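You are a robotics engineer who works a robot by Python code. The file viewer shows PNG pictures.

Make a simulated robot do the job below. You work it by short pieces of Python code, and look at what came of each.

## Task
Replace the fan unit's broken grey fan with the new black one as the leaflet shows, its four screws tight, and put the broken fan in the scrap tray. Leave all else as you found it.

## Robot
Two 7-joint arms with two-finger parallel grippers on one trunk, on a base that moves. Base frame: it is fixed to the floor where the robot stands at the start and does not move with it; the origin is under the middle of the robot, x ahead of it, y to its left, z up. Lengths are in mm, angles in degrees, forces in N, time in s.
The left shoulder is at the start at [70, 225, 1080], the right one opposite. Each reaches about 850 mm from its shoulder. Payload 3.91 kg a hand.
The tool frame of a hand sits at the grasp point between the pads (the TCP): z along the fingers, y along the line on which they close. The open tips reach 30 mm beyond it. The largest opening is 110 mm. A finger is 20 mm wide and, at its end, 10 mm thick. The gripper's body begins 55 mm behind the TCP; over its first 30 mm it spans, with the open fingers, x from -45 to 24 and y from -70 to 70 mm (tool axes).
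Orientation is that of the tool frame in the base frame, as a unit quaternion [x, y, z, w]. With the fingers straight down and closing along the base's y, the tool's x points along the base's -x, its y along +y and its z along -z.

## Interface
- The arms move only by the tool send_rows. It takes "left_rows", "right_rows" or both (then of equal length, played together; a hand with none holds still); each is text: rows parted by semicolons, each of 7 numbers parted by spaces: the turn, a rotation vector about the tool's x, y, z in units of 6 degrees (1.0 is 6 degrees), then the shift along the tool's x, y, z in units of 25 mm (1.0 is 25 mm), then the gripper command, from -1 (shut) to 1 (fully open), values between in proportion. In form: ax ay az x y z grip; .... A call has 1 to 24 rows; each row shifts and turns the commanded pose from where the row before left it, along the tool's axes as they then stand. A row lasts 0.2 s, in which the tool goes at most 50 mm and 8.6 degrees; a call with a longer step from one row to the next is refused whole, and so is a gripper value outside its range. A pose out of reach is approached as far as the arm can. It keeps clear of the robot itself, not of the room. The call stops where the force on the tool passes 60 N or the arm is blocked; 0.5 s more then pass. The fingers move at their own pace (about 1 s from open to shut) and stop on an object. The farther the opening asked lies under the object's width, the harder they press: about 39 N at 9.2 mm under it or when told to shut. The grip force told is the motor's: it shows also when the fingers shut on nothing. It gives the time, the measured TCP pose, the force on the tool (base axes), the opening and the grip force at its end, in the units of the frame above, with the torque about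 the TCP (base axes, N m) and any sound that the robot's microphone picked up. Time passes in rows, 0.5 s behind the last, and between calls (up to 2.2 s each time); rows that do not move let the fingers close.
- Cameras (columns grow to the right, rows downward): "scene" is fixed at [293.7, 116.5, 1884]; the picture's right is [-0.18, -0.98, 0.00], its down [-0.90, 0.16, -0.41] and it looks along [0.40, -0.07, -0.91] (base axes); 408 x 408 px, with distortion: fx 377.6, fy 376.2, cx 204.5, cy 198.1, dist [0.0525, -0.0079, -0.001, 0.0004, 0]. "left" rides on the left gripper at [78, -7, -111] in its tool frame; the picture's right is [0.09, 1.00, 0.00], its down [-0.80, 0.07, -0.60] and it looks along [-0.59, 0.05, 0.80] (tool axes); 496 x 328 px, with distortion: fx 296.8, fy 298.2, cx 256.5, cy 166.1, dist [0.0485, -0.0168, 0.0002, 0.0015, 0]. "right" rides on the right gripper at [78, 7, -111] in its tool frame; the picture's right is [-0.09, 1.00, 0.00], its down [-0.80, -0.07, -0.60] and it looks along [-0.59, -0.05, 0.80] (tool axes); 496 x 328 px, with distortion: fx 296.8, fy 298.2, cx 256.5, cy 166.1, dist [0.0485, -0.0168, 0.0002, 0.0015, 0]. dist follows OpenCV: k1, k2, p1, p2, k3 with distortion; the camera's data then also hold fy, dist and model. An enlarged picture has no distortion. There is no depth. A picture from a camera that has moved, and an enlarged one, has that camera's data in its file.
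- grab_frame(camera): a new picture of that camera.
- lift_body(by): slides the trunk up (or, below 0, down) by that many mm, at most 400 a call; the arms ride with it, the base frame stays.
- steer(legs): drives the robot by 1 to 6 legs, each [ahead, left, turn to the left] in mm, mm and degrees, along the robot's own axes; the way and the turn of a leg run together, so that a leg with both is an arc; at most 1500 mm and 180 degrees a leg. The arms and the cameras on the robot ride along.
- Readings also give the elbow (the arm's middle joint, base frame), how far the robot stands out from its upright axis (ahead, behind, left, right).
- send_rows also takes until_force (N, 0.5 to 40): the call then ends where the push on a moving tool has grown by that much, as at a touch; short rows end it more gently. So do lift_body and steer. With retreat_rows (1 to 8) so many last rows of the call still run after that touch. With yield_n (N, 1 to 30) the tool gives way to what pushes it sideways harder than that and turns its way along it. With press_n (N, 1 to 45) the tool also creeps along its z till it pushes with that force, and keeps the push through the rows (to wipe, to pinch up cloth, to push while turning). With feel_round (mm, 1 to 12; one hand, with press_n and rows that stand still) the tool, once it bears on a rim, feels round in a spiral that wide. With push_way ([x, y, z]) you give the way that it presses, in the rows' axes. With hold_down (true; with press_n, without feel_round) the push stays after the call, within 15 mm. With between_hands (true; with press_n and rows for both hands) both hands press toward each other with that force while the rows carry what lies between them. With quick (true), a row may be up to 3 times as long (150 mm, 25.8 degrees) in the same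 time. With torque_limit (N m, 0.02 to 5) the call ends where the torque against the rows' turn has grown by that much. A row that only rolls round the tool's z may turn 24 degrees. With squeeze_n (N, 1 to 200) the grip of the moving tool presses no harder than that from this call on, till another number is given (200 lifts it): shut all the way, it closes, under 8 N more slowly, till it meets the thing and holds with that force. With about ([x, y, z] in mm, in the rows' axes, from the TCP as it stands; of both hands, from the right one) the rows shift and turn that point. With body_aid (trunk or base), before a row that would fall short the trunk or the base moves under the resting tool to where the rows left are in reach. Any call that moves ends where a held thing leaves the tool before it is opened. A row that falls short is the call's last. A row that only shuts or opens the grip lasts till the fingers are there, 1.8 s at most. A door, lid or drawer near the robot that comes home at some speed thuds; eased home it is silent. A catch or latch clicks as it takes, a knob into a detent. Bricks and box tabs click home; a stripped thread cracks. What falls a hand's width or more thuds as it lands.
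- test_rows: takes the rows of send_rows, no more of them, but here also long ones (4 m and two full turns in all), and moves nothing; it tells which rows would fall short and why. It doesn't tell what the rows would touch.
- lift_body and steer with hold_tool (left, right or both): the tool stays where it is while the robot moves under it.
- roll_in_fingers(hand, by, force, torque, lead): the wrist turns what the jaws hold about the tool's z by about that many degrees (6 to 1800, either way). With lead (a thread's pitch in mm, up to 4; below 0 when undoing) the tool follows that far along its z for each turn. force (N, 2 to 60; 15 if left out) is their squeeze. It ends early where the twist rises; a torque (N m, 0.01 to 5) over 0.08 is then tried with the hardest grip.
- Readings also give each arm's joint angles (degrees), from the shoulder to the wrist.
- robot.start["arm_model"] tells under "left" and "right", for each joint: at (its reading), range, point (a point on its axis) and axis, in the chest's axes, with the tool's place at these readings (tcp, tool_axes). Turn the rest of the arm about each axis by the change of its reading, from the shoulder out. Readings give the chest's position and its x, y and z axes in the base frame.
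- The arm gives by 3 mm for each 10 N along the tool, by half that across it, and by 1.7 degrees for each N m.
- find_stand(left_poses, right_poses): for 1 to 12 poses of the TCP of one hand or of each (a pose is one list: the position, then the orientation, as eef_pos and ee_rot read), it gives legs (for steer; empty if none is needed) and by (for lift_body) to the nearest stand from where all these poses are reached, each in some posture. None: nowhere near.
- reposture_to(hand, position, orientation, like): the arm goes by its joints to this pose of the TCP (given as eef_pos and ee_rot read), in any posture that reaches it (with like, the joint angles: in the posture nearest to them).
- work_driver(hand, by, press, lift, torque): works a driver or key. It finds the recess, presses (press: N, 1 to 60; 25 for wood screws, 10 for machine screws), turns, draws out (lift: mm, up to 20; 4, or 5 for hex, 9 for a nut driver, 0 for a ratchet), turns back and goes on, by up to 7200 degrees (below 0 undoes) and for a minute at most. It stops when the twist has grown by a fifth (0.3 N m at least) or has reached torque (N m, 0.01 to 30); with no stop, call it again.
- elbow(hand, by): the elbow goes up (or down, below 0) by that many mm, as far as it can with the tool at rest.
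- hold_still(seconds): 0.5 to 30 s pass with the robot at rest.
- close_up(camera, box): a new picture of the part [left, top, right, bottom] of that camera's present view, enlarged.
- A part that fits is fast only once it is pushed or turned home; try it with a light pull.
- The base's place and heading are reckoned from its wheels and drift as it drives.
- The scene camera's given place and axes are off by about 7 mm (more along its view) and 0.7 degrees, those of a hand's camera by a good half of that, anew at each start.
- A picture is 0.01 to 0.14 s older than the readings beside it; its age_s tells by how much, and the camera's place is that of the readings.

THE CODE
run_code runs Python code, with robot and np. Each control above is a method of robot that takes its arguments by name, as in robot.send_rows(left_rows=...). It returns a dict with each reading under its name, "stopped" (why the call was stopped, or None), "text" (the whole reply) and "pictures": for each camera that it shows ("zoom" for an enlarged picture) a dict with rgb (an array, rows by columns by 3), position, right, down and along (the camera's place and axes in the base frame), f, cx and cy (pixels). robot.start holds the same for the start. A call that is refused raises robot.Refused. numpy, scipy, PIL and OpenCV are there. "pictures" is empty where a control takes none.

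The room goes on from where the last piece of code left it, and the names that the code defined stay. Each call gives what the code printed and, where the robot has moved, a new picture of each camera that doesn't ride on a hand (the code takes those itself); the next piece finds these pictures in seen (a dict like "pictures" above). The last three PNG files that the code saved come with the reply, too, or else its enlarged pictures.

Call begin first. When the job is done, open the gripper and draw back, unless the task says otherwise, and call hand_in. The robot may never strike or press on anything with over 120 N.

Request:
begin()

```text
The code runs in /workdir/runs/start0.
time_s: 0.0
left_eef_pos: [373.3, 40.4, 1040.1]
left_ee_rot: [0.0, 1.0, 0.002, -0.001]
left_wrist_force: [0.3, -0.2, 0.2]
left_ft_torque: [0.01, 0.04, 0.01]
left_gripper_width: 110.1
left_finger_force: 0.0
left_joint angles: [160.6, 16.3, -123.6, 114.3, -51.2, 57.0, -172.2]
left_elbow: [174.5, 294.6, 1353.1]
right_eef_pos: [481.7, -420.6, 1019.8]
right_ee_rot: [0.0, 1.0, 0.0, 0.0]
right_wrist_force: [-0.2, -0.1, -0.7]
right_ft_torque: [-0.02, 0.05, -0.02]
right_gripper_width: 110.4
right_finger_force: 0.1
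right_joint angles: [-23.9, 138.6, 21.3, 85.6, -81.4, 44.0, 108.9]
right_elbow: [179.3, -418.7, 1282.2]
trunk travel left (down, up): [-575.0, 365.0]
robot x, y, heading: [-0.3, 1.6, -0.2]
stands out: [529.0, 265.0, 361.0, 495.0]
chest position: [3.2, -2.7, 1080.0]
chest axes: [[1.0, 0.0, -0.0034], [0.0, 1.0, 0.0014], [0.0034, -0.0014, 1.0]]
at 0 s; pictures: scene
```

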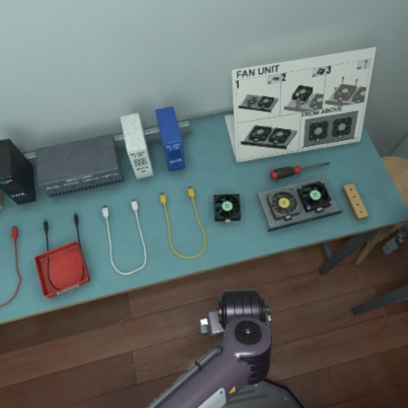

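```python
from PIL import Image
import cv2, json
def save(p, name):
    Image.fromarray(np.asarray(p['rgb']).astype(np.uint8)).save(name)
r=robot.close_up(camera='scene', box=[225,40,385,170])
save(r['pictures']['zoom'],'a.png')
print({k:(v if k!='rgb' else np.asarray(v).shape) for k,v in r['pictures']['zoom'].items()})
r=robot.close_up(camera='scene', box=[250,150,380,250])
save(r['pictures']['zoom'],'b.png')
r=robot.close_up(camera='scene', box=[0,100,260,330])
save(r['pictures']['zoom'],'c.png')
print(robot.start.keys())
print(robot.start['arm_model'])
```

```text
{'position': array([ 293.7,  116.5, 1884. ]), 'right': array([-0.1757, -0.9844,  0.    ]), 'down': array([-0.8983,  0.1604, -0.409 ]), 'along': array([ 0.4026, -0.0719, -0.9125]), 'f': 975.0, 'cx': -52.5, 'cy': 442.5, 'age_s': 0.054, 'rgb': (408, 408, 3)}
dict_keys(['stopped', 'text', 'time_s', 'left_eef_pos', 'left_ee_rot', 'left_wrist_force', 'left_ft_torque', 'left_gripper_width', 'left_finger_force', 'left_joint angles', 'left_elbow', 'right_eef_pos', 'right_ee_rot', 'right_wrist_force', 'right_ft_torque', 'right_gripper_width', 'right_finger_force', 'right_joint angles', 'right_elbow', 'trunk travel left (down, up)', 'robot x, y, heading', 'stands out', 'chest position', 'chest axes', 'pictures', 'arm_model'])
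{'left': {'at': [160.59, 16.26, -123.64, 114.31, -51.19, 56.99, -172.18], 'range': [[-66.0, 170.0], [-23.0, 147.0], [-147.0, 147.0], [2.0, 144.0], [-84.0, 84.0], [-115.0, 115.0], [-172.0, 172.0]], 'point': [[66.3, 156.5, 0.2], [66.3, 226.5, 0.1], [94.8, 251.8, 81.7], [173.1, 294.9, 272.7], [302.5, 52.9, 193.4], [365.1, 44.2, 152.9], [365.4, 44.1, 97.9]], 'axis': [[0.0, -1.0, 0.0014], [-0.9443, 0.0005, 0.329], [-0.3159, -0.2813, -0.9062], [0.7351, 0.5312, -0.4212], [-0.5348, 0.0727, -0.8418], [0.1361, 0.9907, -0.0009], [-0.0059, 0.0017, 1.0]], 'slides': [False, False, False, False, False, False, False], 'tcp': [366.2, 43.9, -37.1], 'tool_axes': [[-1.0, 0.0, -0.0059], [0.0, 1.0, -0.0017], [0.0059, -0.0017, -1.0]]}, 'right': {'at': [-23.9, 138.62, 21.25, 85.64, -81.36, 44.05, 108.87], 'range': [[-66.0, 170.0], [-23.0, 147.0], [-147.0, 147.0], [2.0, 144.0], [-84.0, 84.0], [-115.0, 115.0], [-172.0, 172.0]], 'point': [[66.3, -153.5, 0.6], [66.3, -223.5, 0.7], [93.5, -282.9, 62.6], [175.8, -416.1, 204.0], [456.8, -366.8, 188.6], [474.0, -416.2, 134.9], [474.3, -416.3, 79.9]], 'axis': [[0.0, -1.0, 0.0014], [-0.9157, 0.0006, 0.402], [0.3016, -0.6601, 0.6879], [-0.0842, 0.7003, 0.7089], [0.2286, -0.6789, 0.6978], [0.9462, 0.3235, 0.0048], [0.0057, -0.0018, -1.0]], 'slides': [False, False, False, False, False, False, False], 'tcp': [475.0, -416.5, -55.1], 'tool_axes': [[-1.0, -0.0001, -0.0057], [-0.0001, 1.0, -0.0018], [0.0057, -0.0018, -1.0]]}}
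at 0 s; pictures: a.png, b.png, c.png
```

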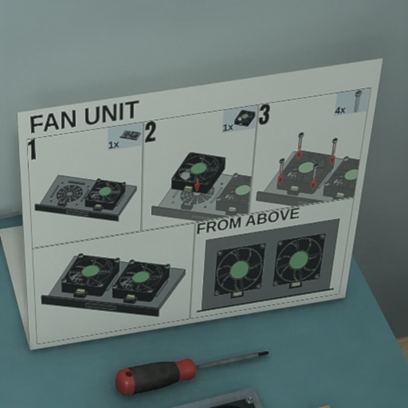

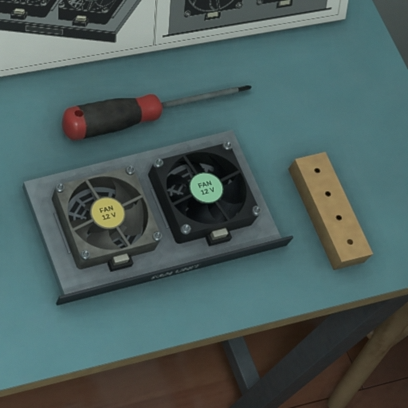

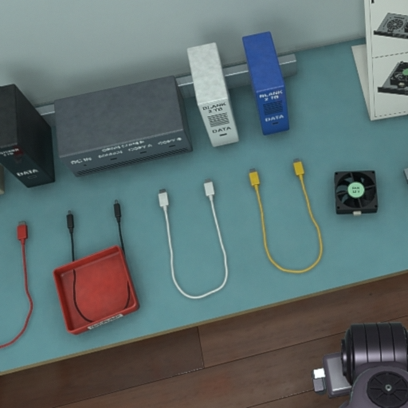

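```python
r=robot.close_up(camera='scene', box=[20,205,120,305])
save(r['pictures']['zoom'],'a.png')
r=robot.close_up(camera='scene', box=[195,175,263,243])
save(r['pictures']['zoom'],'b.png')
r=robot.close_up(camera='scene', box=[258,165,345,240])
save(r['pictures']['zoom'],'c.png')
```

```text
at 0 s; pictures: a.png, b.png, c.png
```

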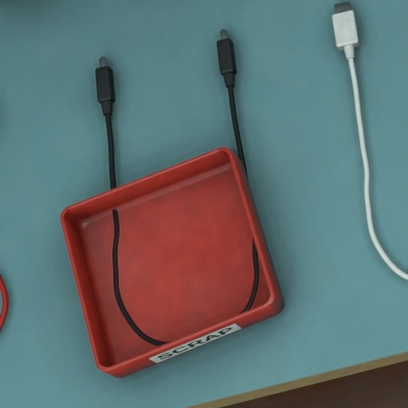

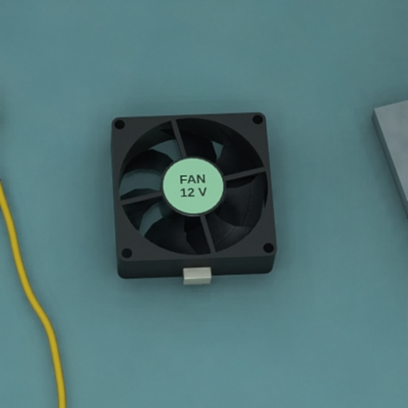

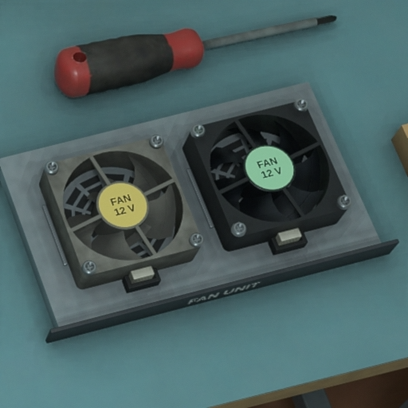

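```python
pl=robot.grab_frame(camera='left')['pictures']['left']
pr=robot.grab_frame(camera='right')['pictures']['right']
save(pl,'a.png'); save(pr,'b.png')
print({k:v for k,v in pl.items() if k!='rgb'})
print({k:v for k,v in pr.items() if k!='rgb'})
print({k:v for k,v in robot.start['pictures']['scene'].items() if k!='rgb'})
```

```text
{'position': array([ 295.7,   34.5, 1151. ]), 'right': array([-0.0876,  0.9961,  0.0019]), 'down': array([0.8012, 0.0693, 0.5943]), 'along': array([ 0.5918,  0.0536, -0.8042]), 'f': 296.8, 'cx': 256.5, 'cy': 166.1, 'fy': 298.2, 'dist': array([ 0.0485, -0.0168,  0.0002,  0.0015,  0.    ]), 'model': 'radial', 'age_s': 0.057}
{'position': array([ 403.5, -412. , 1132. ]), 'right': array([8.95e-02, 9.96e-01, 4.00e-04]), 'down': array([ 0.8021, -0.0723,  0.5928]), 'along': array([ 0.5905, -0.0528, -0.8053]), 'f': 296.8, 'cx': 256.5, 'cy': 166.1, 'fy': 298.2, 'dist': array([ 0.0485, -0.0168,  0.0002,  0.0015,  0.    ]), 'model': 'radial', 'age_s': 0.05}
{'position': array([ 293.7,  116.5, 1884. ]), 'right': array([-0.1757, -0.9844,  0.    ]), 'down': array([-0.8983,  0.1604, -0.409 ]), 'along': array([ 0.4026, -0.0719, -0.9125]), 'f': 377.6, 'cx': 204.5, 'cy': 198.1, 'fy': 376.2, 'dist': array([ 0.0525, -0.0079, -0.001 ,  0.0004,  0.    ]), 'model': 'radial', 'age_s': 0.054}
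at 0 s; pictures: a.png, b.png
```

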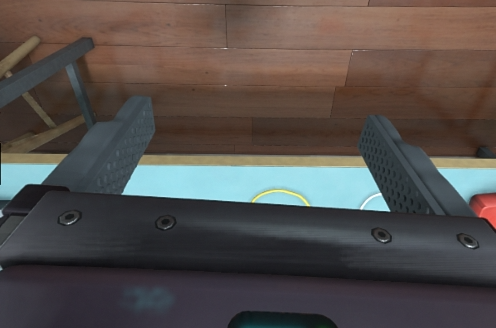

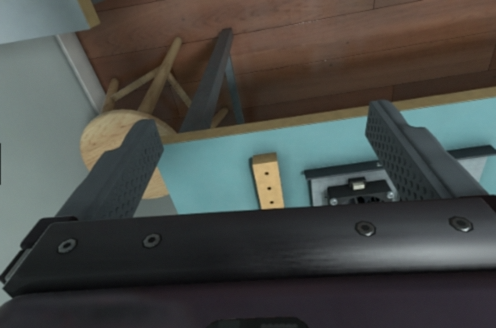

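```python
from scipy.spatial.transform import Rotation as Rot
np.set_printoptions(precision=2, suppress=True, linewidth=150)
def ray(p,u,v):
    fy=p.get('fy',p['f'])
    if p.get('dist') is not None:
        K=np.array([[p['f'],0,p['cx']],[0,fy,p['cy']],[0,0,1]])
        x,y=cv2.undistortPoints(np.array([[[u,v]]],float),K,np.array(p['dist'],float))[0,0]
    else:
        x,y=(u-p['cx'])/p['f'],(v-p['cy'])/fy
    d=np.array(p['along'])+x*np.array(p['right'])+y*np.array(p['down'])
    return np.array(p['position'],float),d/np.linalg.norm(d)
def onz(p,u,v,z):
    o,d=ray(p,u,v); return o+d*(z-o[2])/d[2]
def proj(p,P):
    q=np.array(P,float)-p['position']
    c=np.array([q@p['right'],q@p['down'],q@p['along']])
    fy=p.get('fy',p['f'])
    if p.get('dist') is not None:
        K=np.array([[p['f'],0,p['cx']],[0,fy,p['cy']],[0,0,1]])
        return cv2.projectPoints(c[None],np.zeros(3),np.zeros(3),K,np.array(p['dist'],float))[0][0,0]
    return np.array([p['cx']+p['f']*c[0]/c[2],p['cy']+fy*c[1]/c[2]])
def tri(rays):
    A=np.zeros((3,3));b=np.zeros(3)
    for o,d in rays:
        M=np.eye(3)-np.outer(d,d);A+=M;b+=M@o
    X=np.linalg.solve(A,b)
    return X,[np.linalg.norm(np.cross(X-o,d)) for o,d in rays]
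zs=robot.close_up(camera='scene', box=[250,150,380,250])['pictures']['zoom']
for a,b in [((350,242),(268,173)),((338,217),(269,187.5)),((328,194),(271,202))]:
    print(tri([ray(zs,*a),ray(pr,*b)]))
sc=robot.start['pictures']['scene']
for z in (780,800):
  print(z)
  for n,uv in dict(oldfan=(284,202),fan2=(315,194),newfan=(227,206),tray=(62,270),drvback=(271,175),drvtip=(329,163),edge1=(0,321),edge2=(408,218),back1=(190,119)).items():
    print(n,onz(sc,*uv,z))
```

```text
(array([ 630.81, -416.99,  836.15]), [np.float64(1.589364259278102), np.float64(1.589364259278292)])
(array([ 659.04, -417.29,  830.93]), [np.float64(1.6755710312629508), np.float64(1.6755710312628074)])
(array([ 683.6 , -415.84,  832.18]), [np.float64(2.191674556527481), np.float64(2.1916745565273703)])
780
oldfan [ 722.86 -217.04  780.  ]
fan2 [ 732.7  -321.56  780.  ]
newfan [741.09 -35.93 780.  ]
tray [625.92 481.15 780.  ]
drvback [ 824.57 -200.37  780.  ]
drvtip [ 834.22 -400.02  780.  ]
edge1 [513.14 648.95 780.  ]
edge2 [ 603.66 -576.51  780.  ]
back1 [1091.76   25.95  780.  ]
800
oldfan [ 715.09 -211.    800.  ]
fan2 [ 724.74 -313.63  800.  ]
newfan [732.99 -33.17 800.  ]
tray [619.91 474.55 800.  ]
drvback [ 814.95 -194.63  800.  ]
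drvtip [ 824.43 -390.66  800.  ]
edge1 [509.16 639.3  800.  ]
edge2 [ 598.04 -563.95  800.  ]
back1 [1077.3    27.59  800.  ]
at 0 s; pictures: 010_zoom.png
```

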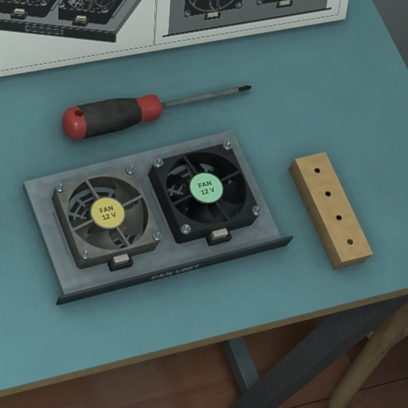

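```python
S=dict(robot.start)
GR={'left':1.0,'right':1.0}
def upd(r):
    for k,v in r.items():
        if k not in('pictures','text'): S[k]=v
    return r
def pose(h): return np.array(S[h+'_eef_pos'],float),Rot.from_quat(S[h+'_ee_rot'])
def Rdown(yaw=0,tilt=0):
    # fingers down; yaw about base z; tilt about tool y
    return Rot.from_euler('z',yaw,degrees=True)*Rot.from_quat([0,1,0,0])*Rot.from_euler('y',tilt,degrees=True)
def mkrows(p0,R0,p1,R1,g,step=40,ang=7.5,n=None):
    rv=(R0.inv()*R1).as_rotvec()
    if n is None: n=int(max(1,np.ceil(np.linalg.norm(p1-p0)/step),np.ceil(np.degrees(np.linalg.norm(rv))/ang)))
    rows=[];R=R0
    for i in range(n):
        d=R.inv().apply((p1-p0)/n)/25
        a=np.degrees(rv/n)/6
        rows.append(list(a)+list(d)+[g]); R=R*Rot.from_rotvec(rv/n)
    return rows
def txt(rows): return '; '.join(' '.join('%.4f'%x for x in r) for r in rows)
def st(h):
    p,R=pose(h)
    print(h,'p',p,'z',np.round(R.as_matrix()[:,2],3).tolist(),'y',np.round(R.as_matrix()[:,1],3).tolist(),'F',S[h+'_wrist_force'],'T',S[h+'_ft_torque'],'w',S[h+'_gripper_width'],'gf',S[h+'_finger_force'],'J',S[h+'_joint angles'],'t',S['time_s'])
def notes(r):
    known=('time_s','left_','right_','trunk travel','robot x','stands out','chest ')
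    return ' | '.join(l for l in r['text'].split('\n') if not l.startswith(known))
def send(h,rows,**kw):
    r=upd(robot.send_rows(**{h+'_rows':txt(rows)},**kw)); GR[h]=rows[-1][6]
    return r
def move(h,p=None,R=None,g=None,step=40,ang=7.5,verbose=True,**kw):
    p0,R0=pose(h)
    p=p0 if p is None else np.array(p,float); R=R0 if R is None else R
    g=GR[h] if g is None else g
    rows=mkrows(p0,R0,p,R,g,step,ang)
    for i in range(0,len(rows),24):
        r=send(h,rows[i:i+24],**kw)
        if r['stopped']: break
    p2,R2=pose(h)
    if verbose or r['stopped']:
        print('move',h,'err',p2-p,'%.2f deg'%np.degrees((R2.inv()*R).magnitude()),'stopped',r['stopped'],notes(r)); 
    return r
def test(h,p,R):
    p0,R0=pose(h)
    rows=mkrows(p0,R0,np.array(p,float),R,GR[h],40,7.5)
    if len(rows)>24: rows=mkrows(p0,R0,np.array(p,float),R,GR[h],n=24)
    r=robot.test_rows(**{h+'_rows':txt(rows)}); return r['text']
def pic(h,name=None):
    r=robot.grab_frame(camera=h); upd(r); p=r['pictures'][h]
    if h!='scene': p['tcp']=pose(h)
    if name: save(p,name)
    return p
def zoom(h,box,name=None):
    r=robot.close_up(camera=h,box=[int(b) for b in box]); upd(r); p=r['pictures']['zoom']
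    if h!='scene': p['tcp']=pose(h)
    if name: save(p,name)
    return p
print(test('right',[420,-450,1100],Rdown(-60,0)))
print(test('right',[420,-450,1100],Rdown(60,0)))
print(robot.grab_frame(camera='right')['text'])
```

```text
right hand would fall short: row 8 (row 8: joint 2, 5 at its end (1 is at the shoulder); short by 7.0 mm and 3.0 degrees; another posture of the arm reaches the last pose; with body_aid the robot looks for a place from which the rows are in reach)
right hand would fall short: row 8 (row 8: joint 2, 5 at its end (1 is at the shoulder); short by 7.0 mm and 3.0 degrees; another posture of the arm reaches the last pose; with body_aid the robot looks for a place from which the rows are in reach)
taken
at 0 s; pictures: scene
```

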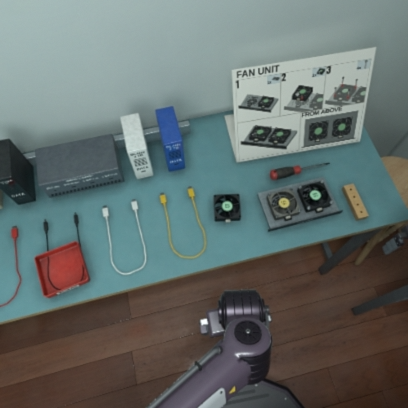

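```python
print(test('right',[481,-420,1020],Rdown(-60,0)))
print(test('right',[481,-420,1020],Rdown(-60,-20)))
print(Rdown(-60,-20).as_matrix())
```

```text
every row is in reach
right hand would fall short: row 9 (row 9: joint 5, 7 at its end (1 is at the shoulder); short by 1.0 mm and 7.0 degrees; another posture of the arm reaches the last pose; with body_aid the robot looks for a place from which the rows are in reach)
[[-0.47  0.87  0.17]
 [ 0.81  0.5  -0.3 ]
 [-0.34  0.   -0.94]]
at 0 s; pictures: scene
```

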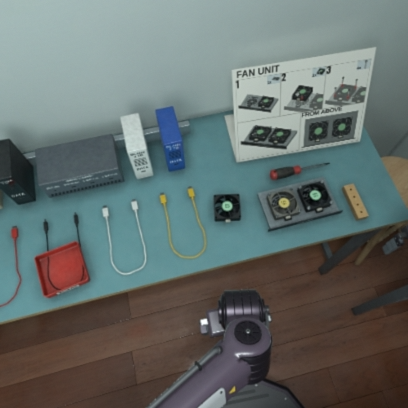

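```python
r=move('right',[481,-420,1020],Rdown(-60,0)); st('right')
p=pic('right','a.png')
print(r['text'])
```

```text
move right err [0.4 2.5 1.5] 0.16 deg stopped None right joints allow a turn about the tool's z of: [0.0, -340.0]
right p [ 481.4 -417.5 1021.5] z [-0.003, -0.001, -1.0] y [0.866, 0.5, -0.003] F [-0.2, -0.9, -0.1] T [-0.03, -0.02, 0.02] w 110.4 gf 0.0 J [-23.8, 138.6, 21.3, 85.9, -81.6, 44.0, 168.9] t 2.6
time_s: 2.6
left_eef_pos: [373.3, 40.6, 1040.2]
left_ee_rot: [0.0, 1.0, 0.002, -0.001]
left_wrist_force: [-0.3, -0.5, 0.5]
left_ft_torque: [-0.02, -0.03, -0.01]
left_gripper_width: 110.1
left_finger_force: 0.0
left_joint angles: [160.6, 16.2, -123.7, 114.3, -51.2, 57.0, -172.2]
left_elbow: [180.9, 292.6, 1355.8]
right_eef_pos: [481.4, -417.5, 1021.5]
right_ee_rot: [0.5, 0.866, -0.001, -0.001]
right_wrist_force: [-0.2, -0.9, -0.1]
right_ft_torque: [-0.03, -0.02, 0.02]
right_gripper_width: 110.4
right_finger_force: 0.0
right_joint angles: [-23.8, 138.6, 21.3, 85.9, -81.6, 44.0, 168.9]
right_elbow: [179.3, -418.7, 1282.2]
right joints allow a turn about the tool's z of: [0.0, -340.0]
trunk travel left (down, up): [-575.0, 365.0]
robot x, y, heading: [-0.3, 1.6, -0.2]
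stands out: [547.0, 265.0, 361.0, 495.0]
chest position: [3.2, -2.7, 1080.5]
chest axes: [[1.0, 0.0, -0.0034], [0.0, 1.0, 0.0014], [0.0034, -0.0014, 1.0]]
at 3 s; pictures: scene, a.png
```

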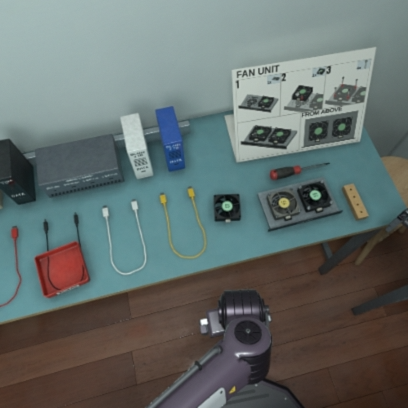

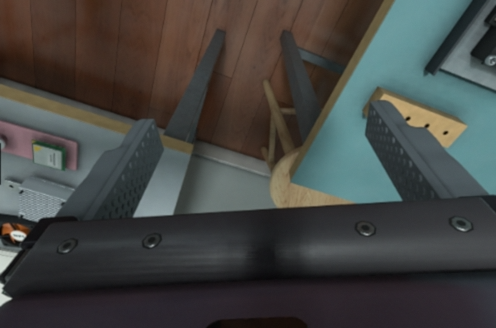

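```python
print(onz(p,192,147,800),onz(p,0,85,800),onz(p,220,32,0),onz(p,287,33,0))
print(test('right',[440,-330,1020],Rdown(0,0)))
r=move('right',[440,-330,1020],Rdown(0,0)); st('right')
r=upd(robot.steer(legs=[[215,-150,0],[0,0,4]])); print(r['text'])
```

```text
[ 460.27 -578.5   800.  ] [ 237.44 -591.08  800.  ] [ 432.09 -630.58    0.  ] [ 648.6  -533.54    0.  ]
every row is in reach
move right err [-2.4 -0.8 -0.6] 0.16 deg stopped None right joints allow a turn about the tool's z of: [40.0, -300.0]
right p [ 437.6 -330.8 1019.4] z [0.002, 0.002, -1.0] y [-0.0, 1.0, 0.002] F [0.1, 0.6, -0.1] T [-0.01, -0.01, 0.0] w 110.4 gf 0.1 J [-13.7, 140.1, 22.8, 106.7, -73.6, 45.9, 130.6] t 4.9
time_s: 7.8
left_eef_pos: [577.1, -77.8, 1040.4]
left_ee_rot: [-0.037, 0.999, 0.001, -0.001]
left_wrist_force: [-0.3, 0.7, -0.4]
left_ft_torque: [-0.01, 0.01, 0.01]
left_gripper_width: 110.1
left_finger_force: 0.2
left_joint angles: [160.5, 16.1, -123.7, 114.2, -51.2, 57.1, -172.2]
left_elbow: [365.0, 159.0, 1354.1]
right_eef_pos: [671.1, -443.3, 1020.5]
right_ee_rot: [-0.036, 0.999, 0.0, 0.001]
right_wrist_force: [-0.4, 0.1, 0.6]
right_ft_torque: [0.01, 0.03, 0.01]
right_gripper_width: 110.4
right_finger_force: 0.1
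right_joint angles: [-13.9, 140.2, 22.9, 106.6, -73.6, 45.9, 130.7]
right_elbow: [383.9, -545.3, 1303.5]
trunk travel left (down, up): [-575.0, 365.0]
robot x, y, heading: [206.7, -145.0, 4.1]
stands out: [490.0, 265.0, 361.0, 492.0]
chest position: [212.3, -147.4, 1080.4]
chest axes: [[0.9972, 0.075, -0.0033], [-0.075, 0.9972, 0.0011], [0.0034, -0.0009, 1.0]]
at 8 s; pictures: scene
```

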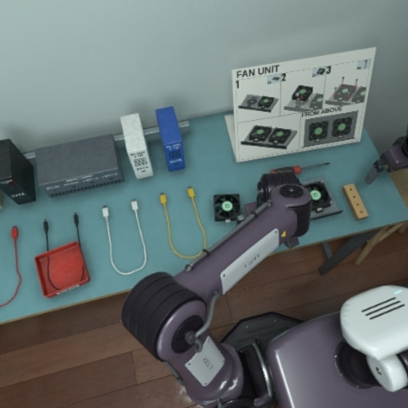

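```python
pl=pic('left','a.png'); pr=pic('right','b.png')
AM=robot.start['arm_model']
def fk(h,q):
    m=AM[h]; R=Rot.identity(); t=np.zeros(3); pts=[]
    for i in range(7):
        a=np.array(m['axis'][i]); a=a/np.linalg.norm(a); c=np.array(m['point'][i])
        pts.append(R.apply(c)+t)
        Ri=Rot.from_rotvec(a*np.radians(q[i]-m['at'][i]))
        t=R.apply(c-Ri.apply(c))+t; R=R*Ri
    p=R.apply(m['tcp'])+t; Rt=R*Rot.from_matrix(np.array(m['tool_axes']).T)
    C=np.array(S['chest axes']).T; c0=np.array(S['chest position'])
    return C@p+c0, Rot.from_matrix(C)*Rt, [C@x+c0 for x in pts]
for h in('left','right'):
    p,R,pts=fk(h,S[h+'_joint angles']); print(p-pose(h)[0],np.degrees((R.inv()*pose(h)[1]).magnitude()),pts[3],S[h+'_elbow'])
```

```text
[-2.94  1.6   1.19] 0.14558188423304833 [ 364.29  158.65 1352.85] [365.0, 159.0, 1354.1]
[-4.16  1.67  1.66] 0.15388457908963343 [ 383.36 -545.21 1304.87] [383.9, -545.3, 1303.5]
at 8 s; pictures: a.png, b.png
```

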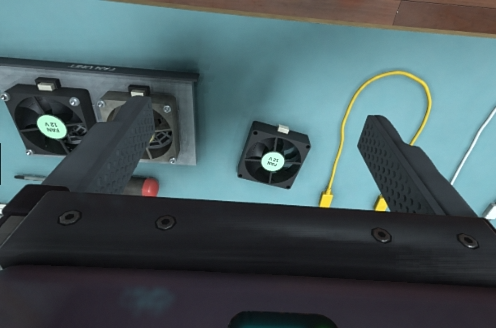

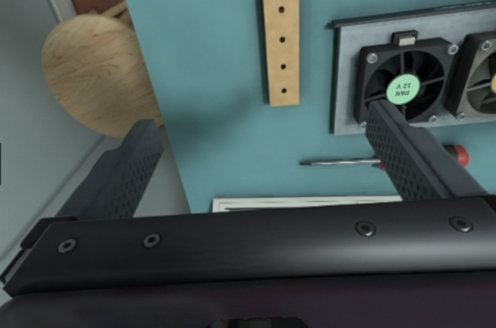

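```python
from scipy.optimize import least_squares
def ik(h,p,R,q0,w=0.02,qref=None):
    rg=np.array(AM[h]['range']); mid=rg.mean(1); half=(rg[:,1]-rg[:,0])/2
    def f(q):
        pp,RR,_=fk(h,q)
        reg=w*100*((q-mid)/half)**3 if qref is None else w*(q-qref)
        return np.r_[pp-p,300*(RR*R.inv()).as_rotvec(),reg]
    q0=np.clip(q0,rg[:,0]+.5,rg[:,1]-.5)
    s=least_squares(f,q0,bounds=(rg[:,0],rg[:,1]),max_nfev=60)
    q=s.x; return q,np.linalg.norm(s.fun[:6]),np.minimum(q-rg[:,0],rg[:,1]-q).min(),fk(h,q)[2][3]
def iks(h,p,R,n=8,seed=0):
    rg=np.array(AM[h]['range']); rs=np.random.RandomState(seed); out=[]
    for i in range(n):
        q0=np.array(S[h+'_joint angles']) if i==0 else rs.uniform(rg[:,0],rg[:,1])
        q,e,m,el=ik(h,np.array(p,float),R,q0)
        if e<2 and not any(np.abs(q-o[0]).max()<8 for o in out): out.append((q,e,m,el)); print(i,np.round(q),'margin %.0f'%m,'elbow',np.round(el))
    return out
import time
t=time.time()
print('left driver pose'); iks('left',[700,-205,1010],Rdown(150))
print('right at fan'); iks('right',[700,-205,850],Rdown(184))
print(time.time()-t)
```

```text
left driver pose
0 [ 139.  -15. -125.   69.  -60.   61.  -39.] margin 8 elbow [ 465.    7. 1289.]
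right at fan
5 [ 120.   21. -123.   99.  -65.   24.  -15.] margin 19 elbow [ 555. -440. 1212.]
5.67086124420166
at 8 s; pictures: none, as the robot has not moved
```

```python
def rod(a,t):
    K=np.array([[0,-a[2],a[1]],[a[2],0,-a[0]],[-a[1],a[0],0]]); return np.eye(3)+np.sin(t)*K+(1-np.cos(t))*K@K
MM={h:(np.array(AM[h]['axis'])/np.linalg.norm(AM[h]['axis'],axis=1)[:,None],np.array(AM[h]['point']),np.array(AM[h]['at']),np.array(AM[h]['tcp']),np.array(AM[h]['tool_axes']).T,np.array(AM[h]['range'])) for h in('left','right')}
def fkj(h,q,dz=0):
    A,P,at,tcp,TA,rg=MM[h]; R=np.array(S['chest axes']).T; t=np.array(S['chest position'])+[0,0,dz]; pts=[];ax=[]
    for i in range(7):
        pts.append(R@P[i]+t); ax.append(R@A[i])
        Ri=rod(A[i],np.radians(q[i]-at[i])); t=R@(P[i]-Ri@P[i])+t; R=R@Ri
    p=R@tcp+t; pts=np.array(pts); ax=np.array(ax)
    J=np.r_[np.cross(ax,p-pts).T,300*ax.T]*np.pi/180
    return p,R@TA,pts,J
def ik(h,p,R,q0,dz=0,it=120,center=True):
    rg=MM[h][5]; mid=rg.mean(1); half=(rg[:,1]-rg[:,0])/2; q=np.clip(np.array(q0,float),rg[:,0],rg[:,1]); Rm=R.as_matrix()
    for k in range(it):
        pp,RR,pts,J=fkj(h,q,dz)
        e=np.r_[p-pp,300*cv2.Rodrigues(Rm@RR.T)[0].ravel()]
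        Jp=J.T@np.linalg.inv(J@J.T+0.05*np.eye(6)); dq=Jp@e
        if center and k<it-10:
            x=(q-mid)/half; g=-x**7*400/half
            n=np.linalg.svd(J)[2][-1]; dq=dq+np.clip(n@g*3,-2,2)*n
        dq*=min(1,20/(np.abs(dq).max()+1e-9)); q=np.clip(q+dq,rg[:,0],rg[:,1])
    return q,np.linalg.norm(e),np.minimum(q-rg[:,0],rg[:,1]-q).min(),pts[3]
def iks(h,p,R,n=20,dz=0,seed=0):
    rg=MM[h][5]; rs=np.random.RandomState(seed); out=[]
    for i in range(n):
        q0=np.array(S[h+'_joint angles']) if i==0 else rs.uniform(rg[:,0],rg[:,1])
        q,e,m,el=ik(h,np.array(p,float),R,q0,dz)
        if e<2 and not any(np.abs(q-o[0]).max()<10 for o in out): out.append((q,e,m,el)); print('  ',i,np.round(q),'margin %.0f'%m,'elbow',np.round(el))
    return out
t=time.time()
for dz in(0,120,240):
  print('dz',dz)
  print('left driver pose'); iks('left',[700,-205,1010],Rdown(170),dz=dz)
  print('right at fan'); iks('right',[700,-205,850],Rdown(184),dz=dz)
  print('right at block'); iks('right',[660,-415,850],Rdown(184),dz=dz)
print(time.time()-t)
```

```text
dz 0
left driver pose
   0 [ 138.  -14. -124.   69.  -62.   60.  -21.] margin 9 elbow [ 467.    8. 1287.]
right at fan
   5 [ 119.   22. -123.   99.  -65.   24.  -15.] margin 19 elbow [ 556. -440. 1210.]
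right at block
   0 [-37. 131.  27. 116. -61.  21. -36.] margin 16 elbow [ 447. -576. 1233.]
   5 [ 128.   59. -131.  114.  -76.   14.  -41.] margin 8 elbow [ 451. -605. 1173.]
   14 [141. -20. 147. 118.  40.  28.   5.] margin 0 elbow [ 481. -257. 1291.]
dz 120
left driver pose
   0 [ 121.  -11. -119.   73.  -64.   39.  -19.] margin 12 elbow [ 521.   27. 1341.]
right at fan
   5 [  99.   22. -118.   92.  -65.    7.  -20.] margin 19 elbow [ 585. -439. 1234.]
   7 [  13.   -9.  -10.   98.  -16. -114. -153.] margin 1 elbow [ 379. -307.  918.]
right at block
   0 [-57. 134.  26. 110. -47.   9. -35.] margin 9 elbow [ 499. -560. 1304.]
   5 [  98.   61. -117.  107.  -70.   -2.  -45.] margin 14 elbow [ 473. -607. 1214.]
   15 [120. -19. 147. 111.  39.  12.   8.] margin 0 elbow [ 545. -257. 1327.]
dz 240
left driver pose
   0 [ 101.  -11. -117.   67.  -67.   21.  -24.] margin 12 elbow [ 553.   28. 1368.]
   8 [  27.  -21.  -31.   78.   -6. -112. -153.] margin 2 elbow [ 413.  -22. 1083.]
right at fan
   3 [ 17.  -4. -29.  76.  63. -96. 147.] margin 19 elbow [ 397. -327. 1040.]
   5 [  76.   20. -109.   76.  -63.   -7.  -33.] margin 21 elbow [ 579. -429. 1244.]
   7 [  14.   -6.   -6.   79.  -50.  -95. -123.] margin 17 elbow [ 384. -327. 1036.]
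right at block
   3 [  1.   6.  -2.  95.  51. -98. 132.] margin 17 elbow [ 323. -396. 1023.]
   5 [ 67.  57. -99.  92. -62. -13. -56.] margin 22 elbow [ 479. -592. 1248.]
   7 [   5.   -6.   29.   93.  -59.  -99. -150.] margin 16 elbow [ 338. -340. 1024.]
   15 [ 97. -19. 144.  96.  38.   1.  15.] margin 3 elbow [ 575. -258. 1338.]
22.130495071411133
at 8 s; pictures: none, as the robot has not moved
```

```python
QL=[120,-11,-119,73,-64,39,-19]; QR=[99,22,-118,92,-65,7,-20]
for dz in(60,120,200):
  print('dz',dz)
  for h,n,p,R in [('left','scr near right',[672,-245,1010],Rdown(170)),('left','scr far right',[750,-245,1010],Rdown(170)),('left','scr far right hi',[750,-245,1050],Rdown(170)),
     ('right','newfan',[733,-33,830],Rdown(170)),('right','newfan hi',[733,-33,900],Rdown(170)),('right','drv',[815,-240,825],Rdown(94)),('right','block',[630,-417,860],Rdown(184)),('right','scr',[750,-170,850],Rdown(184))]:
    q,e,m,el=ik(h,np.array(p,float),R,QL if h=='left' else QR,dz); print('  ',h,n,np.round(q),'e %.1f m %.0f'%(e,m),np.round(el))
```

```text
dz 60
   left scr near right [ 131.  -17. -118.   72.  -63.   49.  -14.] e 0.0 m 6 [ 488.   -2. 1319.]
   left scr far right [ 128.  -23. -138.   52.  -49.   65.  -15.] e 41.8 m 0 [ 493.  -29. 1296.]
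   left scr far right hi [ 134.  -23. -142.   53.  -39.   72.   -7.] e 42.3 m 0 [ 476.  -29. 1318.]
   right newfan [ 100.  -12. -120.   57.  -67.   25.   -4.] e 0.0 m 11 [ 576. -265. 1179.]
   right newfan hi [ 111.  -12. -122.   62.  -66.   35.   -0.] e 0.0 m 11 [ 564. -267. 1234.]
   right drv [ 100.   15. -122.   63.  -67.   22.   50.] e 0.0 m 17 [ 591. -402. 1180.]
   right block [ 118.   66. -126.  118.  -76.    5.  -40.] e 0.0 m 8 [ 442. -622. 1194.]
   right scr [ 106.   12. -121.   79.  -65.   21.  -22.] e 0.0 m 19 [ 586. -388. 1214.]
dz 120
   left scr near right [ 122.  -16. -116.   73.  -64.   39.  -14.] e 0.0 m 7 [ 514.    2. 1341.]
   left scr far right [ 118.  -23. -133.   49.  -59.   55.  -22.] e 39.2 m 0 [ 515.  -28. 1316.]
   left scr far right hi [ 125.  -23. -136.   51.  -53.   62.  -18.] e 40.9 m 0 [ 501.  -29. 1344.]
   right newfan [  89.  -13. -117.   49.  -68.   17.  -10.] e 0.0 m 10 [ 576. -258. 1187.]
   right newfan hi [ 101.  -12. -120.   58.  -67.   26.   -3.] e 0.0 m 11 [ 575. -265. 1247.]
   right drv [  90.   13. -118.   56.  -66.   15.   46.] e 0.0 m 18 [ 594. -396. 1192.]
   right block [ 100.   66. -118.  114.  -72.   -4.  -43.] e 0.0 m 12 [ 452. -621. 1216.]
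   right scr [  97.   12. -119.   74.  -65.   13.  -26.] e 0.0 m 19 [ 594. -386. 1225.]
dz 200
   left scr near right [ 108.  -16. -116.   70.  -67.   27.  -17.] e 0.0 m 7 [ 540.    3. 1360.]
   left scr far right [ 105.  -23. -130.   43.  -64.   42.  -29.] e 44.5 m 0 [ 535.  -28. 1337.]
   left scr far right hi [ 111.  -23. -131.   47.  -62.   48.  -26.] e 39.7 m 0 [ 527.  -28. 1367.]
   right newfan [  75.  -19. -116.   29.  -67.   10.  -22.] e 0.0 m 4 [ 551. -229. 1199.]
   right newfan hi [  87.  -14. -117.   47.  -69.   15.  -11.] e 0.0 m 9 [ 574. -256. 1258.]
   right drv [  77.    9. -110.   40.  -65.    8.   36.] e 0.0 m 19 [ 586. -370. 1204.]
   right block [  78.   64. -106.  106.  -65.  -12.  -49.] e 0.0 m 19 [ 461. -614. 1244.]
   right scr [  83.   10. -113.   63.  -65.    4.  -34.] e 0.0 m 19 [ 592. -377. 1235.]
at 8 s; pictures: none, as the robot has not moved
```

```python
def ik_base(h,p,R,q0,dx,dy,dth,dz):
    c=np.array(S['robot x, y, heading'][:2]+[0]); Rz=Rot.from_euler('z',-dth,degrees=True)
    return ik(h,Rz.apply(np.array(p,float)-c-[dx,dy,0])+c,Rz*R,q0,dz,it=60)
T=[('left',[672,-245,1010],Rdown(170)),('left',[750,-245,1040],Rdown(170)),('right',[733,-33,830],Rdown(170)),('right',[815,-240,825],Rdown(94)),('right',[630,-417,860],Rdown(184)),('right',[750,-170,850],Rdown(184))]
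for dx,dy,dth,dz in [(0,-50,0,100),(0,0,-8,100),(40,-30,0,100),(40,0,-6,100),(40,-50,0,100),(30,-30,-4,80),(60,-40,0,100),(40,0,-10,60)]:
    o=[ik_base(h,p,R,QL if h=='left' else QR,dx,dy,dth,dz) for h,p,R in T]
    print((dx,dy,dth,dz),['e%.0f m%.0f'%(x[1],x[2]) for x in o])
print(zoom('scene',[180,280,330,408],'a.png')['f'])
```

```text
(0, -50, 0, 100) ['e0 m16', 'e0 m5', 'e38 m0', 'e0 m17', 'e0 m14', 'e0 m18']
(0, 0, -8, 100) ['e0 m18', 'e0 m9', 'e63 m0', 'e0 m16', 'e0 m15', 'e0 m18']
(40, -30, 0, 100) ['e0 m16', 'e0 m8', 'e0 m8', 'e0 m18', 'e0 m11', 'e0 m20']
(40, 0, -6, 100) ['e0 m18', 'e0 m11', 'e0 m5', 'e0 m18', 'e0 m13', 'e0 m20']
(40, -50, 0, 100) ['e0 m19', 'e0 m12', 'e0 m3', 'e0 m18', 'e0 m12', 'e0 m20']
(30, -30, -4, 80) ['e0 m20', 'e0 m12', 'e0 m0', 'e0 m18', 'e0 m13', 'e0 m19']
(60, -40, 0, 100) ['e0 m19', 'e0 m12', 'e0 m8', 'e0 m19', 'e0 m11', 'e0 m20']
(40, 0, -10, 60) ['e0 m22', 'e0 m16', 'e12 m0', 'e0 m17', 'e0 m13', 'e0 m19']
1034.7
at 8 s; pictures: a.png
```

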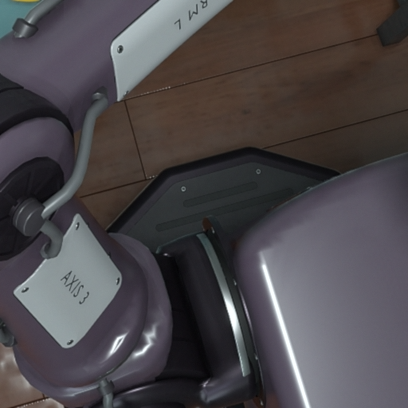

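```python
r=upd(robot.lift_body(by=100)); print(r['stopped'])
r=upd(robot.steer(legs=[[55,-40,0]])); print(r['text'])
q,e,m,el=ik('right',np.array([680,-450,1080.]),Rdown(184),QR); print(q,e,m,el)
q,e,m,el=ik('left',np.array([640,-50,1100.]),Rdown(150),QL); print(q,e,m,el)
```

```text
None
time_s: 11.2
left_eef_pos: [638.8, -113.3, 1139.9]
left_ee_rot: [-0.036, 0.999, 0.002, -0.002]
left_wrist_force: [-0.5, -0.2, 0.0]
left_ft_torque: [-0.01, -0.01, 0.03]
left_gripper_width: 110.1
left_finger_force: 0.1
left_joint angles: [161.0, 16.2, -123.7, 114.0, -51.4, 57.6, -172.5]
left_elbow: [422.9, 124.6, 1450.3]
right_eef_pos: [729.9, -480.6, 1119.0]
right_ee_rot: [-0.036, 0.999, 0.0, 0.0]
right_wrist_force: [0.0, -0.4, 0.9]
right_ft_torque: [0.03, 0.02, 0.01]
right_gripper_width: 110.4
right_finger_force: 0.1
right_joint angles: [-13.5, 140.5, 22.9, 106.5, -73.9, 46.4, 130.5]
right_elbow: [438.3, -577.9, 1402.4]
trunk travel left (down, up): [-672.0, 268.0]
robot x, y, heading: [269.6, -182.3, 4.1]
stands out: [491.0, 265.0, 360.0, 492.0]
chest position: [273.3, -183.4, 1177.3]
chest axes: [[0.9973, 0.073, -0.0042], [-0.073, 0.9973, 0.0019], [0.0043, -0.0016, 1.0]]
[ 160.37   54.49 -141.91  119.74  -83.64   35.3   -40.24] 1.1368683772161603e-13 0.3619095780571939 [ 449.62 -632.35 1345.47]
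[ 148.35   29.86 -118.15  119.45  -69.04   44.79  -38.8 ] 2.842170943040401e-14 14.963115510096387 [ 462.06  191.82 1401.48]
at 11 s; pictures: scene
```

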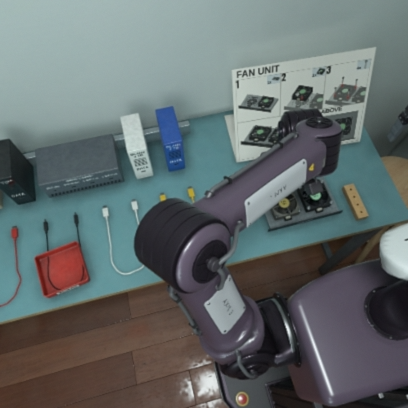

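```python
print(test('left',[660,20,1080],Rdown(150)))
print(test('right',[620,-400,1100],Rdown(4)))
for p in ([620,-330,1060],[650,-300,1080],[600,-300,1050]):
    q,e,m,el=ik('right',np.array(p,float),Rdown(184),QR); print(q,e,m,el)
for uv in [(235,161),(360,141)]: print(onz(sc,*uv,800))
```

```text
every row is in reach
every row is in reach
[ 148.84   46.1  -120.88  133.93  -73.77   37.56   -7.52] 4.856703836433968e-13 10.066253208319324 [ 493.19 -596.33 1360.43]
[ 148.34   37.55 -120.95  124.98  -71.27   40.75   -8.15] 0.0 12.726842062609478 [ 506.88 -560.21 1383.12]
[ 144.82   42.39 -115.1   136.66  -70.75   36.79    1.87] 2.5421149729252077e-13 7.339053410032193 [ 510.84 -579.61 1363.35]
[886.4  -91.19 800.  ]
[ 886.93 -516.7   800.  ]
at 11 s; pictures: scene
```

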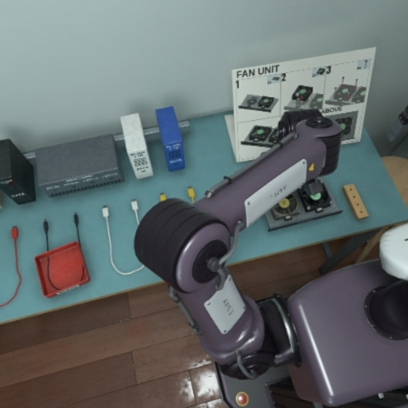

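```python
move('left',[660,60,1080],Rdown(150)); st('left')
move('right',[620,-400,1100],Rdown(4)); st('right')
try:
    r=upd(robot.reposture_to(hand='right',position=[640,-320,1080],orientation=list(Rdown(184).as_quat()),like=[149,40,-121,126,-72,40,-8])); print(r['stopped'],notes(r)); st('right')
except robot.Refused as e: print('refused',e)
```

```text
move left err [-4.   0.4 -0.7] 0.26 deg stopped None left joints allow a turn about the tool's z of: [110.0, -230.0]
left p [ 656.    60.4 1079.3] z [-0.001, -0.004, -1.0] y [-0.502, -0.865, 0.004] F [-0.2, 0.1, -0.4] T [-0.02, 0.02, 0.05] w 110.1 gf 0.1 J [148.6, 45.5, -127.1, 119.7, -79.0, 37.1, -59.5] t 16.4
move right err [-2.5 -1.2 -0.6] 0.21 deg stopped None right joints allow a turn about the tool's z of: [10.0, -330.0]
right p [ 617.5 -401.2 1099.4] z [0.002, -0.002, -1.0] y [-0.072, 0.997, -0.002] F [0.1, -1.0, 0.4] T [-0.02, 0.01, 0.03] w 110.4 gf 0.0 J [-4.0, 131.6, 34.5, 134.0, -73.3, 46.7, 156.2] t 17.7
refused it found no way there; nothing moved
at 18 s; pictures: scene
```

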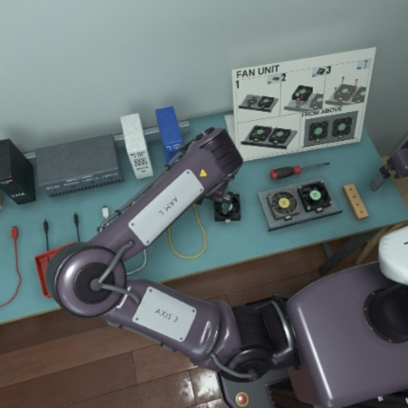

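```python
def pathdev(h,qa,qb):
    P=np.array([fkj(h,qa+(qb-qa)*s)[0] for s in np.linspace(0,1,21)])
    return P.min(0),P.max(0)
qa0=np.array(S['right_joint angles'])
for p in ([680,-500,1000],[660,-550,1000],[700,-560,980],[660,-480,960]):
  for yaw in (184,):
    qa,e,m,el=ik('right',np.array(p,float),Rdown(yaw),[-30,125,25,115,-65,25,-30]); 
    qb,e2,m2,el2=ik('right',np.array(p,float),Rdown(yaw),[120,60,-125,110,-72,10,-40])
    print(p,np.round(qa),round(e),round(m),np.round(qb),round(e2),round(m2),pathdev('right',qa,qb))
```

```text
[680, -500, 1000] [-13. 128.  10. 122. -64.  28. -43.] 0 19 [ 152.   68. -145.  119.  -84.   19.  -48.] 7 0 (array([ 646.93, -563.53,  952.82]), array([ 682.61, -442.36, 1007.47]))
[660, -550, 1000] [ -1. 127.  -5. 122. -63.  28. -52.] 0 20 [ 159.   81. -145.  118.  -84.   14.  -58.] 101 0 (array([ 637.95, -594.11,  963.01]), array([ 708.27, -486.36, 1015.66]))
[700, -560, 980] [-14. 127.   2. 113. -62.  27. -54.] 0 20 [ 150.   73. -147.  109.  -84.   14.  -61.] 22 0 (array([ 650.05, -628.57,  916.92]), array([ 710.68, -510.36,  987.08]))
[660, -480, 960] [-18. 125.  12. 128. -62.  21. -38.] 0 16 [ 140.   73. -136.  125.  -84.   12.  -43.] 3 0 (array([ 633.66, -542.59,  928.97]), array([ 661.24, -442.05,  968.95]))
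at 18 s; pictures: none, as the robot has not moved
```

```python
print(test('right',[660,-470,1060],Rdown(130)))
move('right',[660,-470,1060],Rdown(130))
print(test('right',[660,-470,1060],Rdown(230,-20)))
move('right',[660,-470,1060],Rdown(230,-20)); st('right')
p=pic('right','a.png')
```

```text
every row is in reach
move right err [2.1 0.  1.4] 0.55 deg stopped None right joints allow a turn about the tool's z of: [160.0, -190.0]
every row is in reach
move right err [ 0.5 -1.6  1.8] 0.33 deg stopped None right joints allow a turn about the tool's z of: [260.0, -80.0]
right p [ 660.5 -471.6 1061.8] z [-0.218, -0.267, -0.939] y [0.768, -0.641, 0.004] F [-0.4, -0.7, -0.2] T [-0.01, -0.01, -0.03] w 110.4 gf 0.0 J [-21.3, 146.4, 26.6, 118.1, -80.5, 43.4, -87.5] t 24.8
at 25 s; pictures: scene, a.png
```

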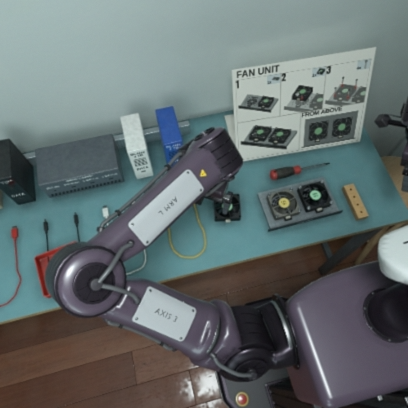

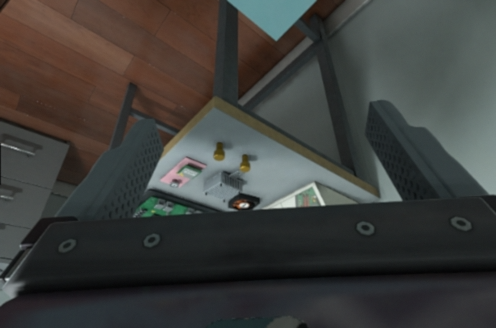

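```python
move('right',[675,-480,1000],Rdown(184)); st('right')
qb,e2,m2,el2=ik('right',np.array([675,-430,1000.]),Rdown(184),[120,60,-125,110,-72,10,-40]); print(qb,e2,m2,pathdev('right',np.array(S['right_joint angles']),qb))
try:
    r=upd(robot.reposture_to(hand='right',position=[675,-430,1000],orientation=list(Rdown(184).as_quat()),like=[float(x) for x in qb])); print(r['stopped'],notes(r)); st('right')
except robot.Refused as e: print('refused',e)
```

```text
move right err [-1.4  0.   0.9] 0.38 deg stopped None right joints allow a turn about the tool's z of: [210.0, -140.0]
right p [ 673.6 -480.  1000.9] z [-0.002, 0.006, -1.0] y [0.068, -0.998, -0.006] F [0.3, -0.3, 0.2] T [-0.02, 0.0, 0.0] w 110.4 gf 0.0 J [-16.1, 123.4, 19.0, 124.7, -70.2, 25.9, -40.1] t 26.6
[ 143.21   59.54 -134.64  124.57  -79.28   22.02  -32.8 ] 4.2537719614005497e-13 4.7174562546073275 (array([ 649.81, -522.2 ,  967.03]), array([ 675.  , -377.06, 1004.98]))
None 
right p [ 675.7 -429.3  999.1] z [0.0, -0.002, -1.0] y [0.072, -0.997, 0.002] F [0.1, -0.8, -1.0] T [0.0, 0.02, -0.01] w 110.4 gf 0.0 J [142.8, 60.3, -133.2, 125.4, -80.3, 21.8, -32.4] t 33.1
at 33 s; pictures: scene
```

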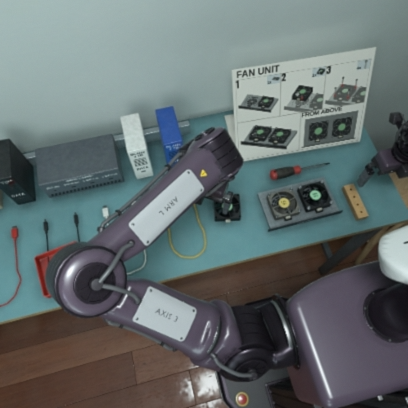

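```python
print(test('right',[745,-240,940],Rdown(184)))
move('right',[745,-240,940],Rdown(184)); st('right')
v1=pic('right','a.png')
z1=zoom('right',[130,20,390,200],'b.png'); print(z1['rgb'].shape,z1['f'])
```

```text
every row is in reach
move right err [ 2.1 -1.8  1.6] 0.26 deg stopped None right joints allow a turn about the tool's z of: [190.0, -170.0]
right p [ 747.1 -241.8  941.6] z [-0.002, 0.004, -1.0] y [0.07, -0.998, -0.004] F [-0.3, -0.1, 0.8] T [0.03, -0.03, -0.02] w 110.4 gf 0.1 J [119.9, 23.0, -122.2, 103.0, -64.6, 22.3, -12.5] t 35.5
(324, 496, 3) 541.9
at 35 s; pictures: scene, a.png, b.png
```

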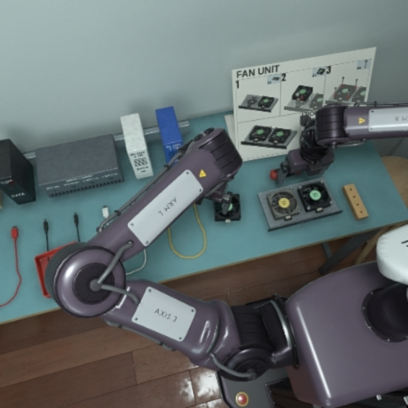

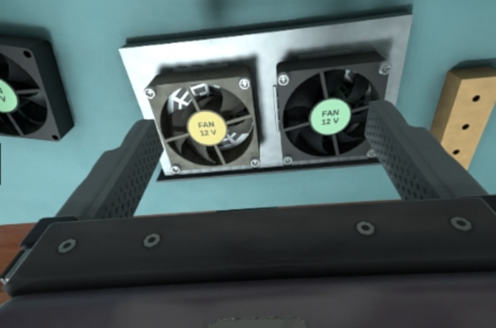

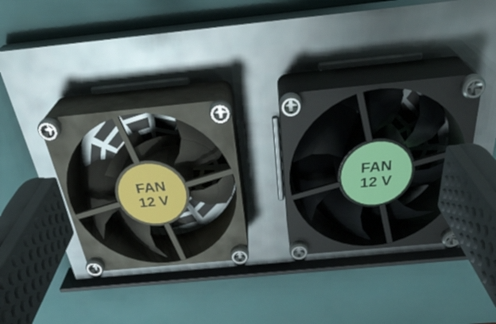

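```python
def zoom_at(h,p,P,mm,name=None):
    u,v=proj(p,P); d=(np.array(P)-p['position'])@p['along']; hw=max(41,mm*p['f']/d/2*1.5); hh=hw*328/496
    b=[u-hw,v-hh,u+hw,v+hh]
    sx=max(0,-b[0])-max(0,b[2]-496); sy=max(0,-b[1])-max(0,b[3]-328)
    return zoom(h,[b[0]+sx,b[1]+sy,b[2]+sx,b[3]+sy],name)
def rect(p,c,z,half,ppm,yaw=0):
    # top view: image up = +x (rotated by yaw), image right = -y
    n=int(2*half*ppm); a=(np.arange(n)-(n-1)/2)/ppm; U,V=np.meshgrid(a,a); cy,sy=np.cos(np.radians(yaw)),np.sin(np.radians(yaw))
    X=c[0]-V*cy+U*sy; Y=c[1]-V*sy-U*cy
    q=np.stack([X,Y,np.full_like(X,z)],-1)-p['position']
    x=q@p['right']/(q@p['along']); y=q@p['down']/(q@p['along'])
    if p.get('dist') is not None:
        k1,k2,p1,p2,k3=p['dist']; r2=x*x+y*y; s=1+k1*r2+k2*r2**2
        x,y=x*s+2*p1*x*y+p2*(r2+2*x*x),y*s+p1*(r2+2*y*y)+2*p2*x*y
    im=cv2.remap(np.asarray(p['rgb']).astype(np.uint8),(p['cx']+p['f']*x).astype('f4'),(p['cy']+p.get('fy',p['f'])*y).astype('f4'),cv2.INTER_CUBIC)
    return im,X,Y
def montage(ims,cols,name):
    h=max(i.shape[0] for i in ims); w=max(i.shape[1] for i in ims); rows=-(-len(ims)//cols)
    M=np.zeros((rows*(h+2),cols*(w+2),3),np.uint8)
    for k,i in enumerate(ims): M[(k//cols)*(h+2):(k//cols)*(h+2)+i.shape[0],(k%cols)*(w+2):(k%cols)*(w+2)+i.shape[1]]=i
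    Image.fromarray(M).save(name)
print(onz(v1,206.5,128,830),onz(v1,330,117,830),onz(v1,476,98,830),onz(v1,465,126,830))
VR=[v1]
for P,yaw in [([745,-140,950],184),([715,-180,930],110),([715,-290,940],255),([735,-350,950],184)]:
    t=test('right',P,Rdown(yaw)); print(t)
    if t.startswith('every'):
        move('right',P,Rdown(yaw)); upd(robot.hold_still(seconds=0.5)); VR.append(pic('right'))
montage([v['rgb'] for v in VR[1:]],2,'a.png')
```

```text
[ 701.09 -196.31  830.  ] [ 709.39 -300.03  830.  ] [ 722.94 -410.72  830.  ] [ 698.29 -412.14  830.  ]
every row is in reach
move right err [-4.2  1.6  2.3] 0.34 deg stopped None right joints allow a turn about the tool's z of: [180.0, -190.0]
every row is in reach
move right err [ 1.4 -0.6 -0.1] 0.26 deg stopped None right joints allow a turn about the tool's z of: [110.0, -260.0]
every row is in reach
move right err [-0.2 -1.3 -0.8] 0.12 deg stopped None right joints allow a turn about the tool's z of: [260.0, -90.0]
every row is in reach
move right err [-0.2  0.6  0.4] 0.44 deg stopped None right joints allow a turn about the tool's z of: [200.0, -150.0]
at 49 s; pictures: scene, a.png
```

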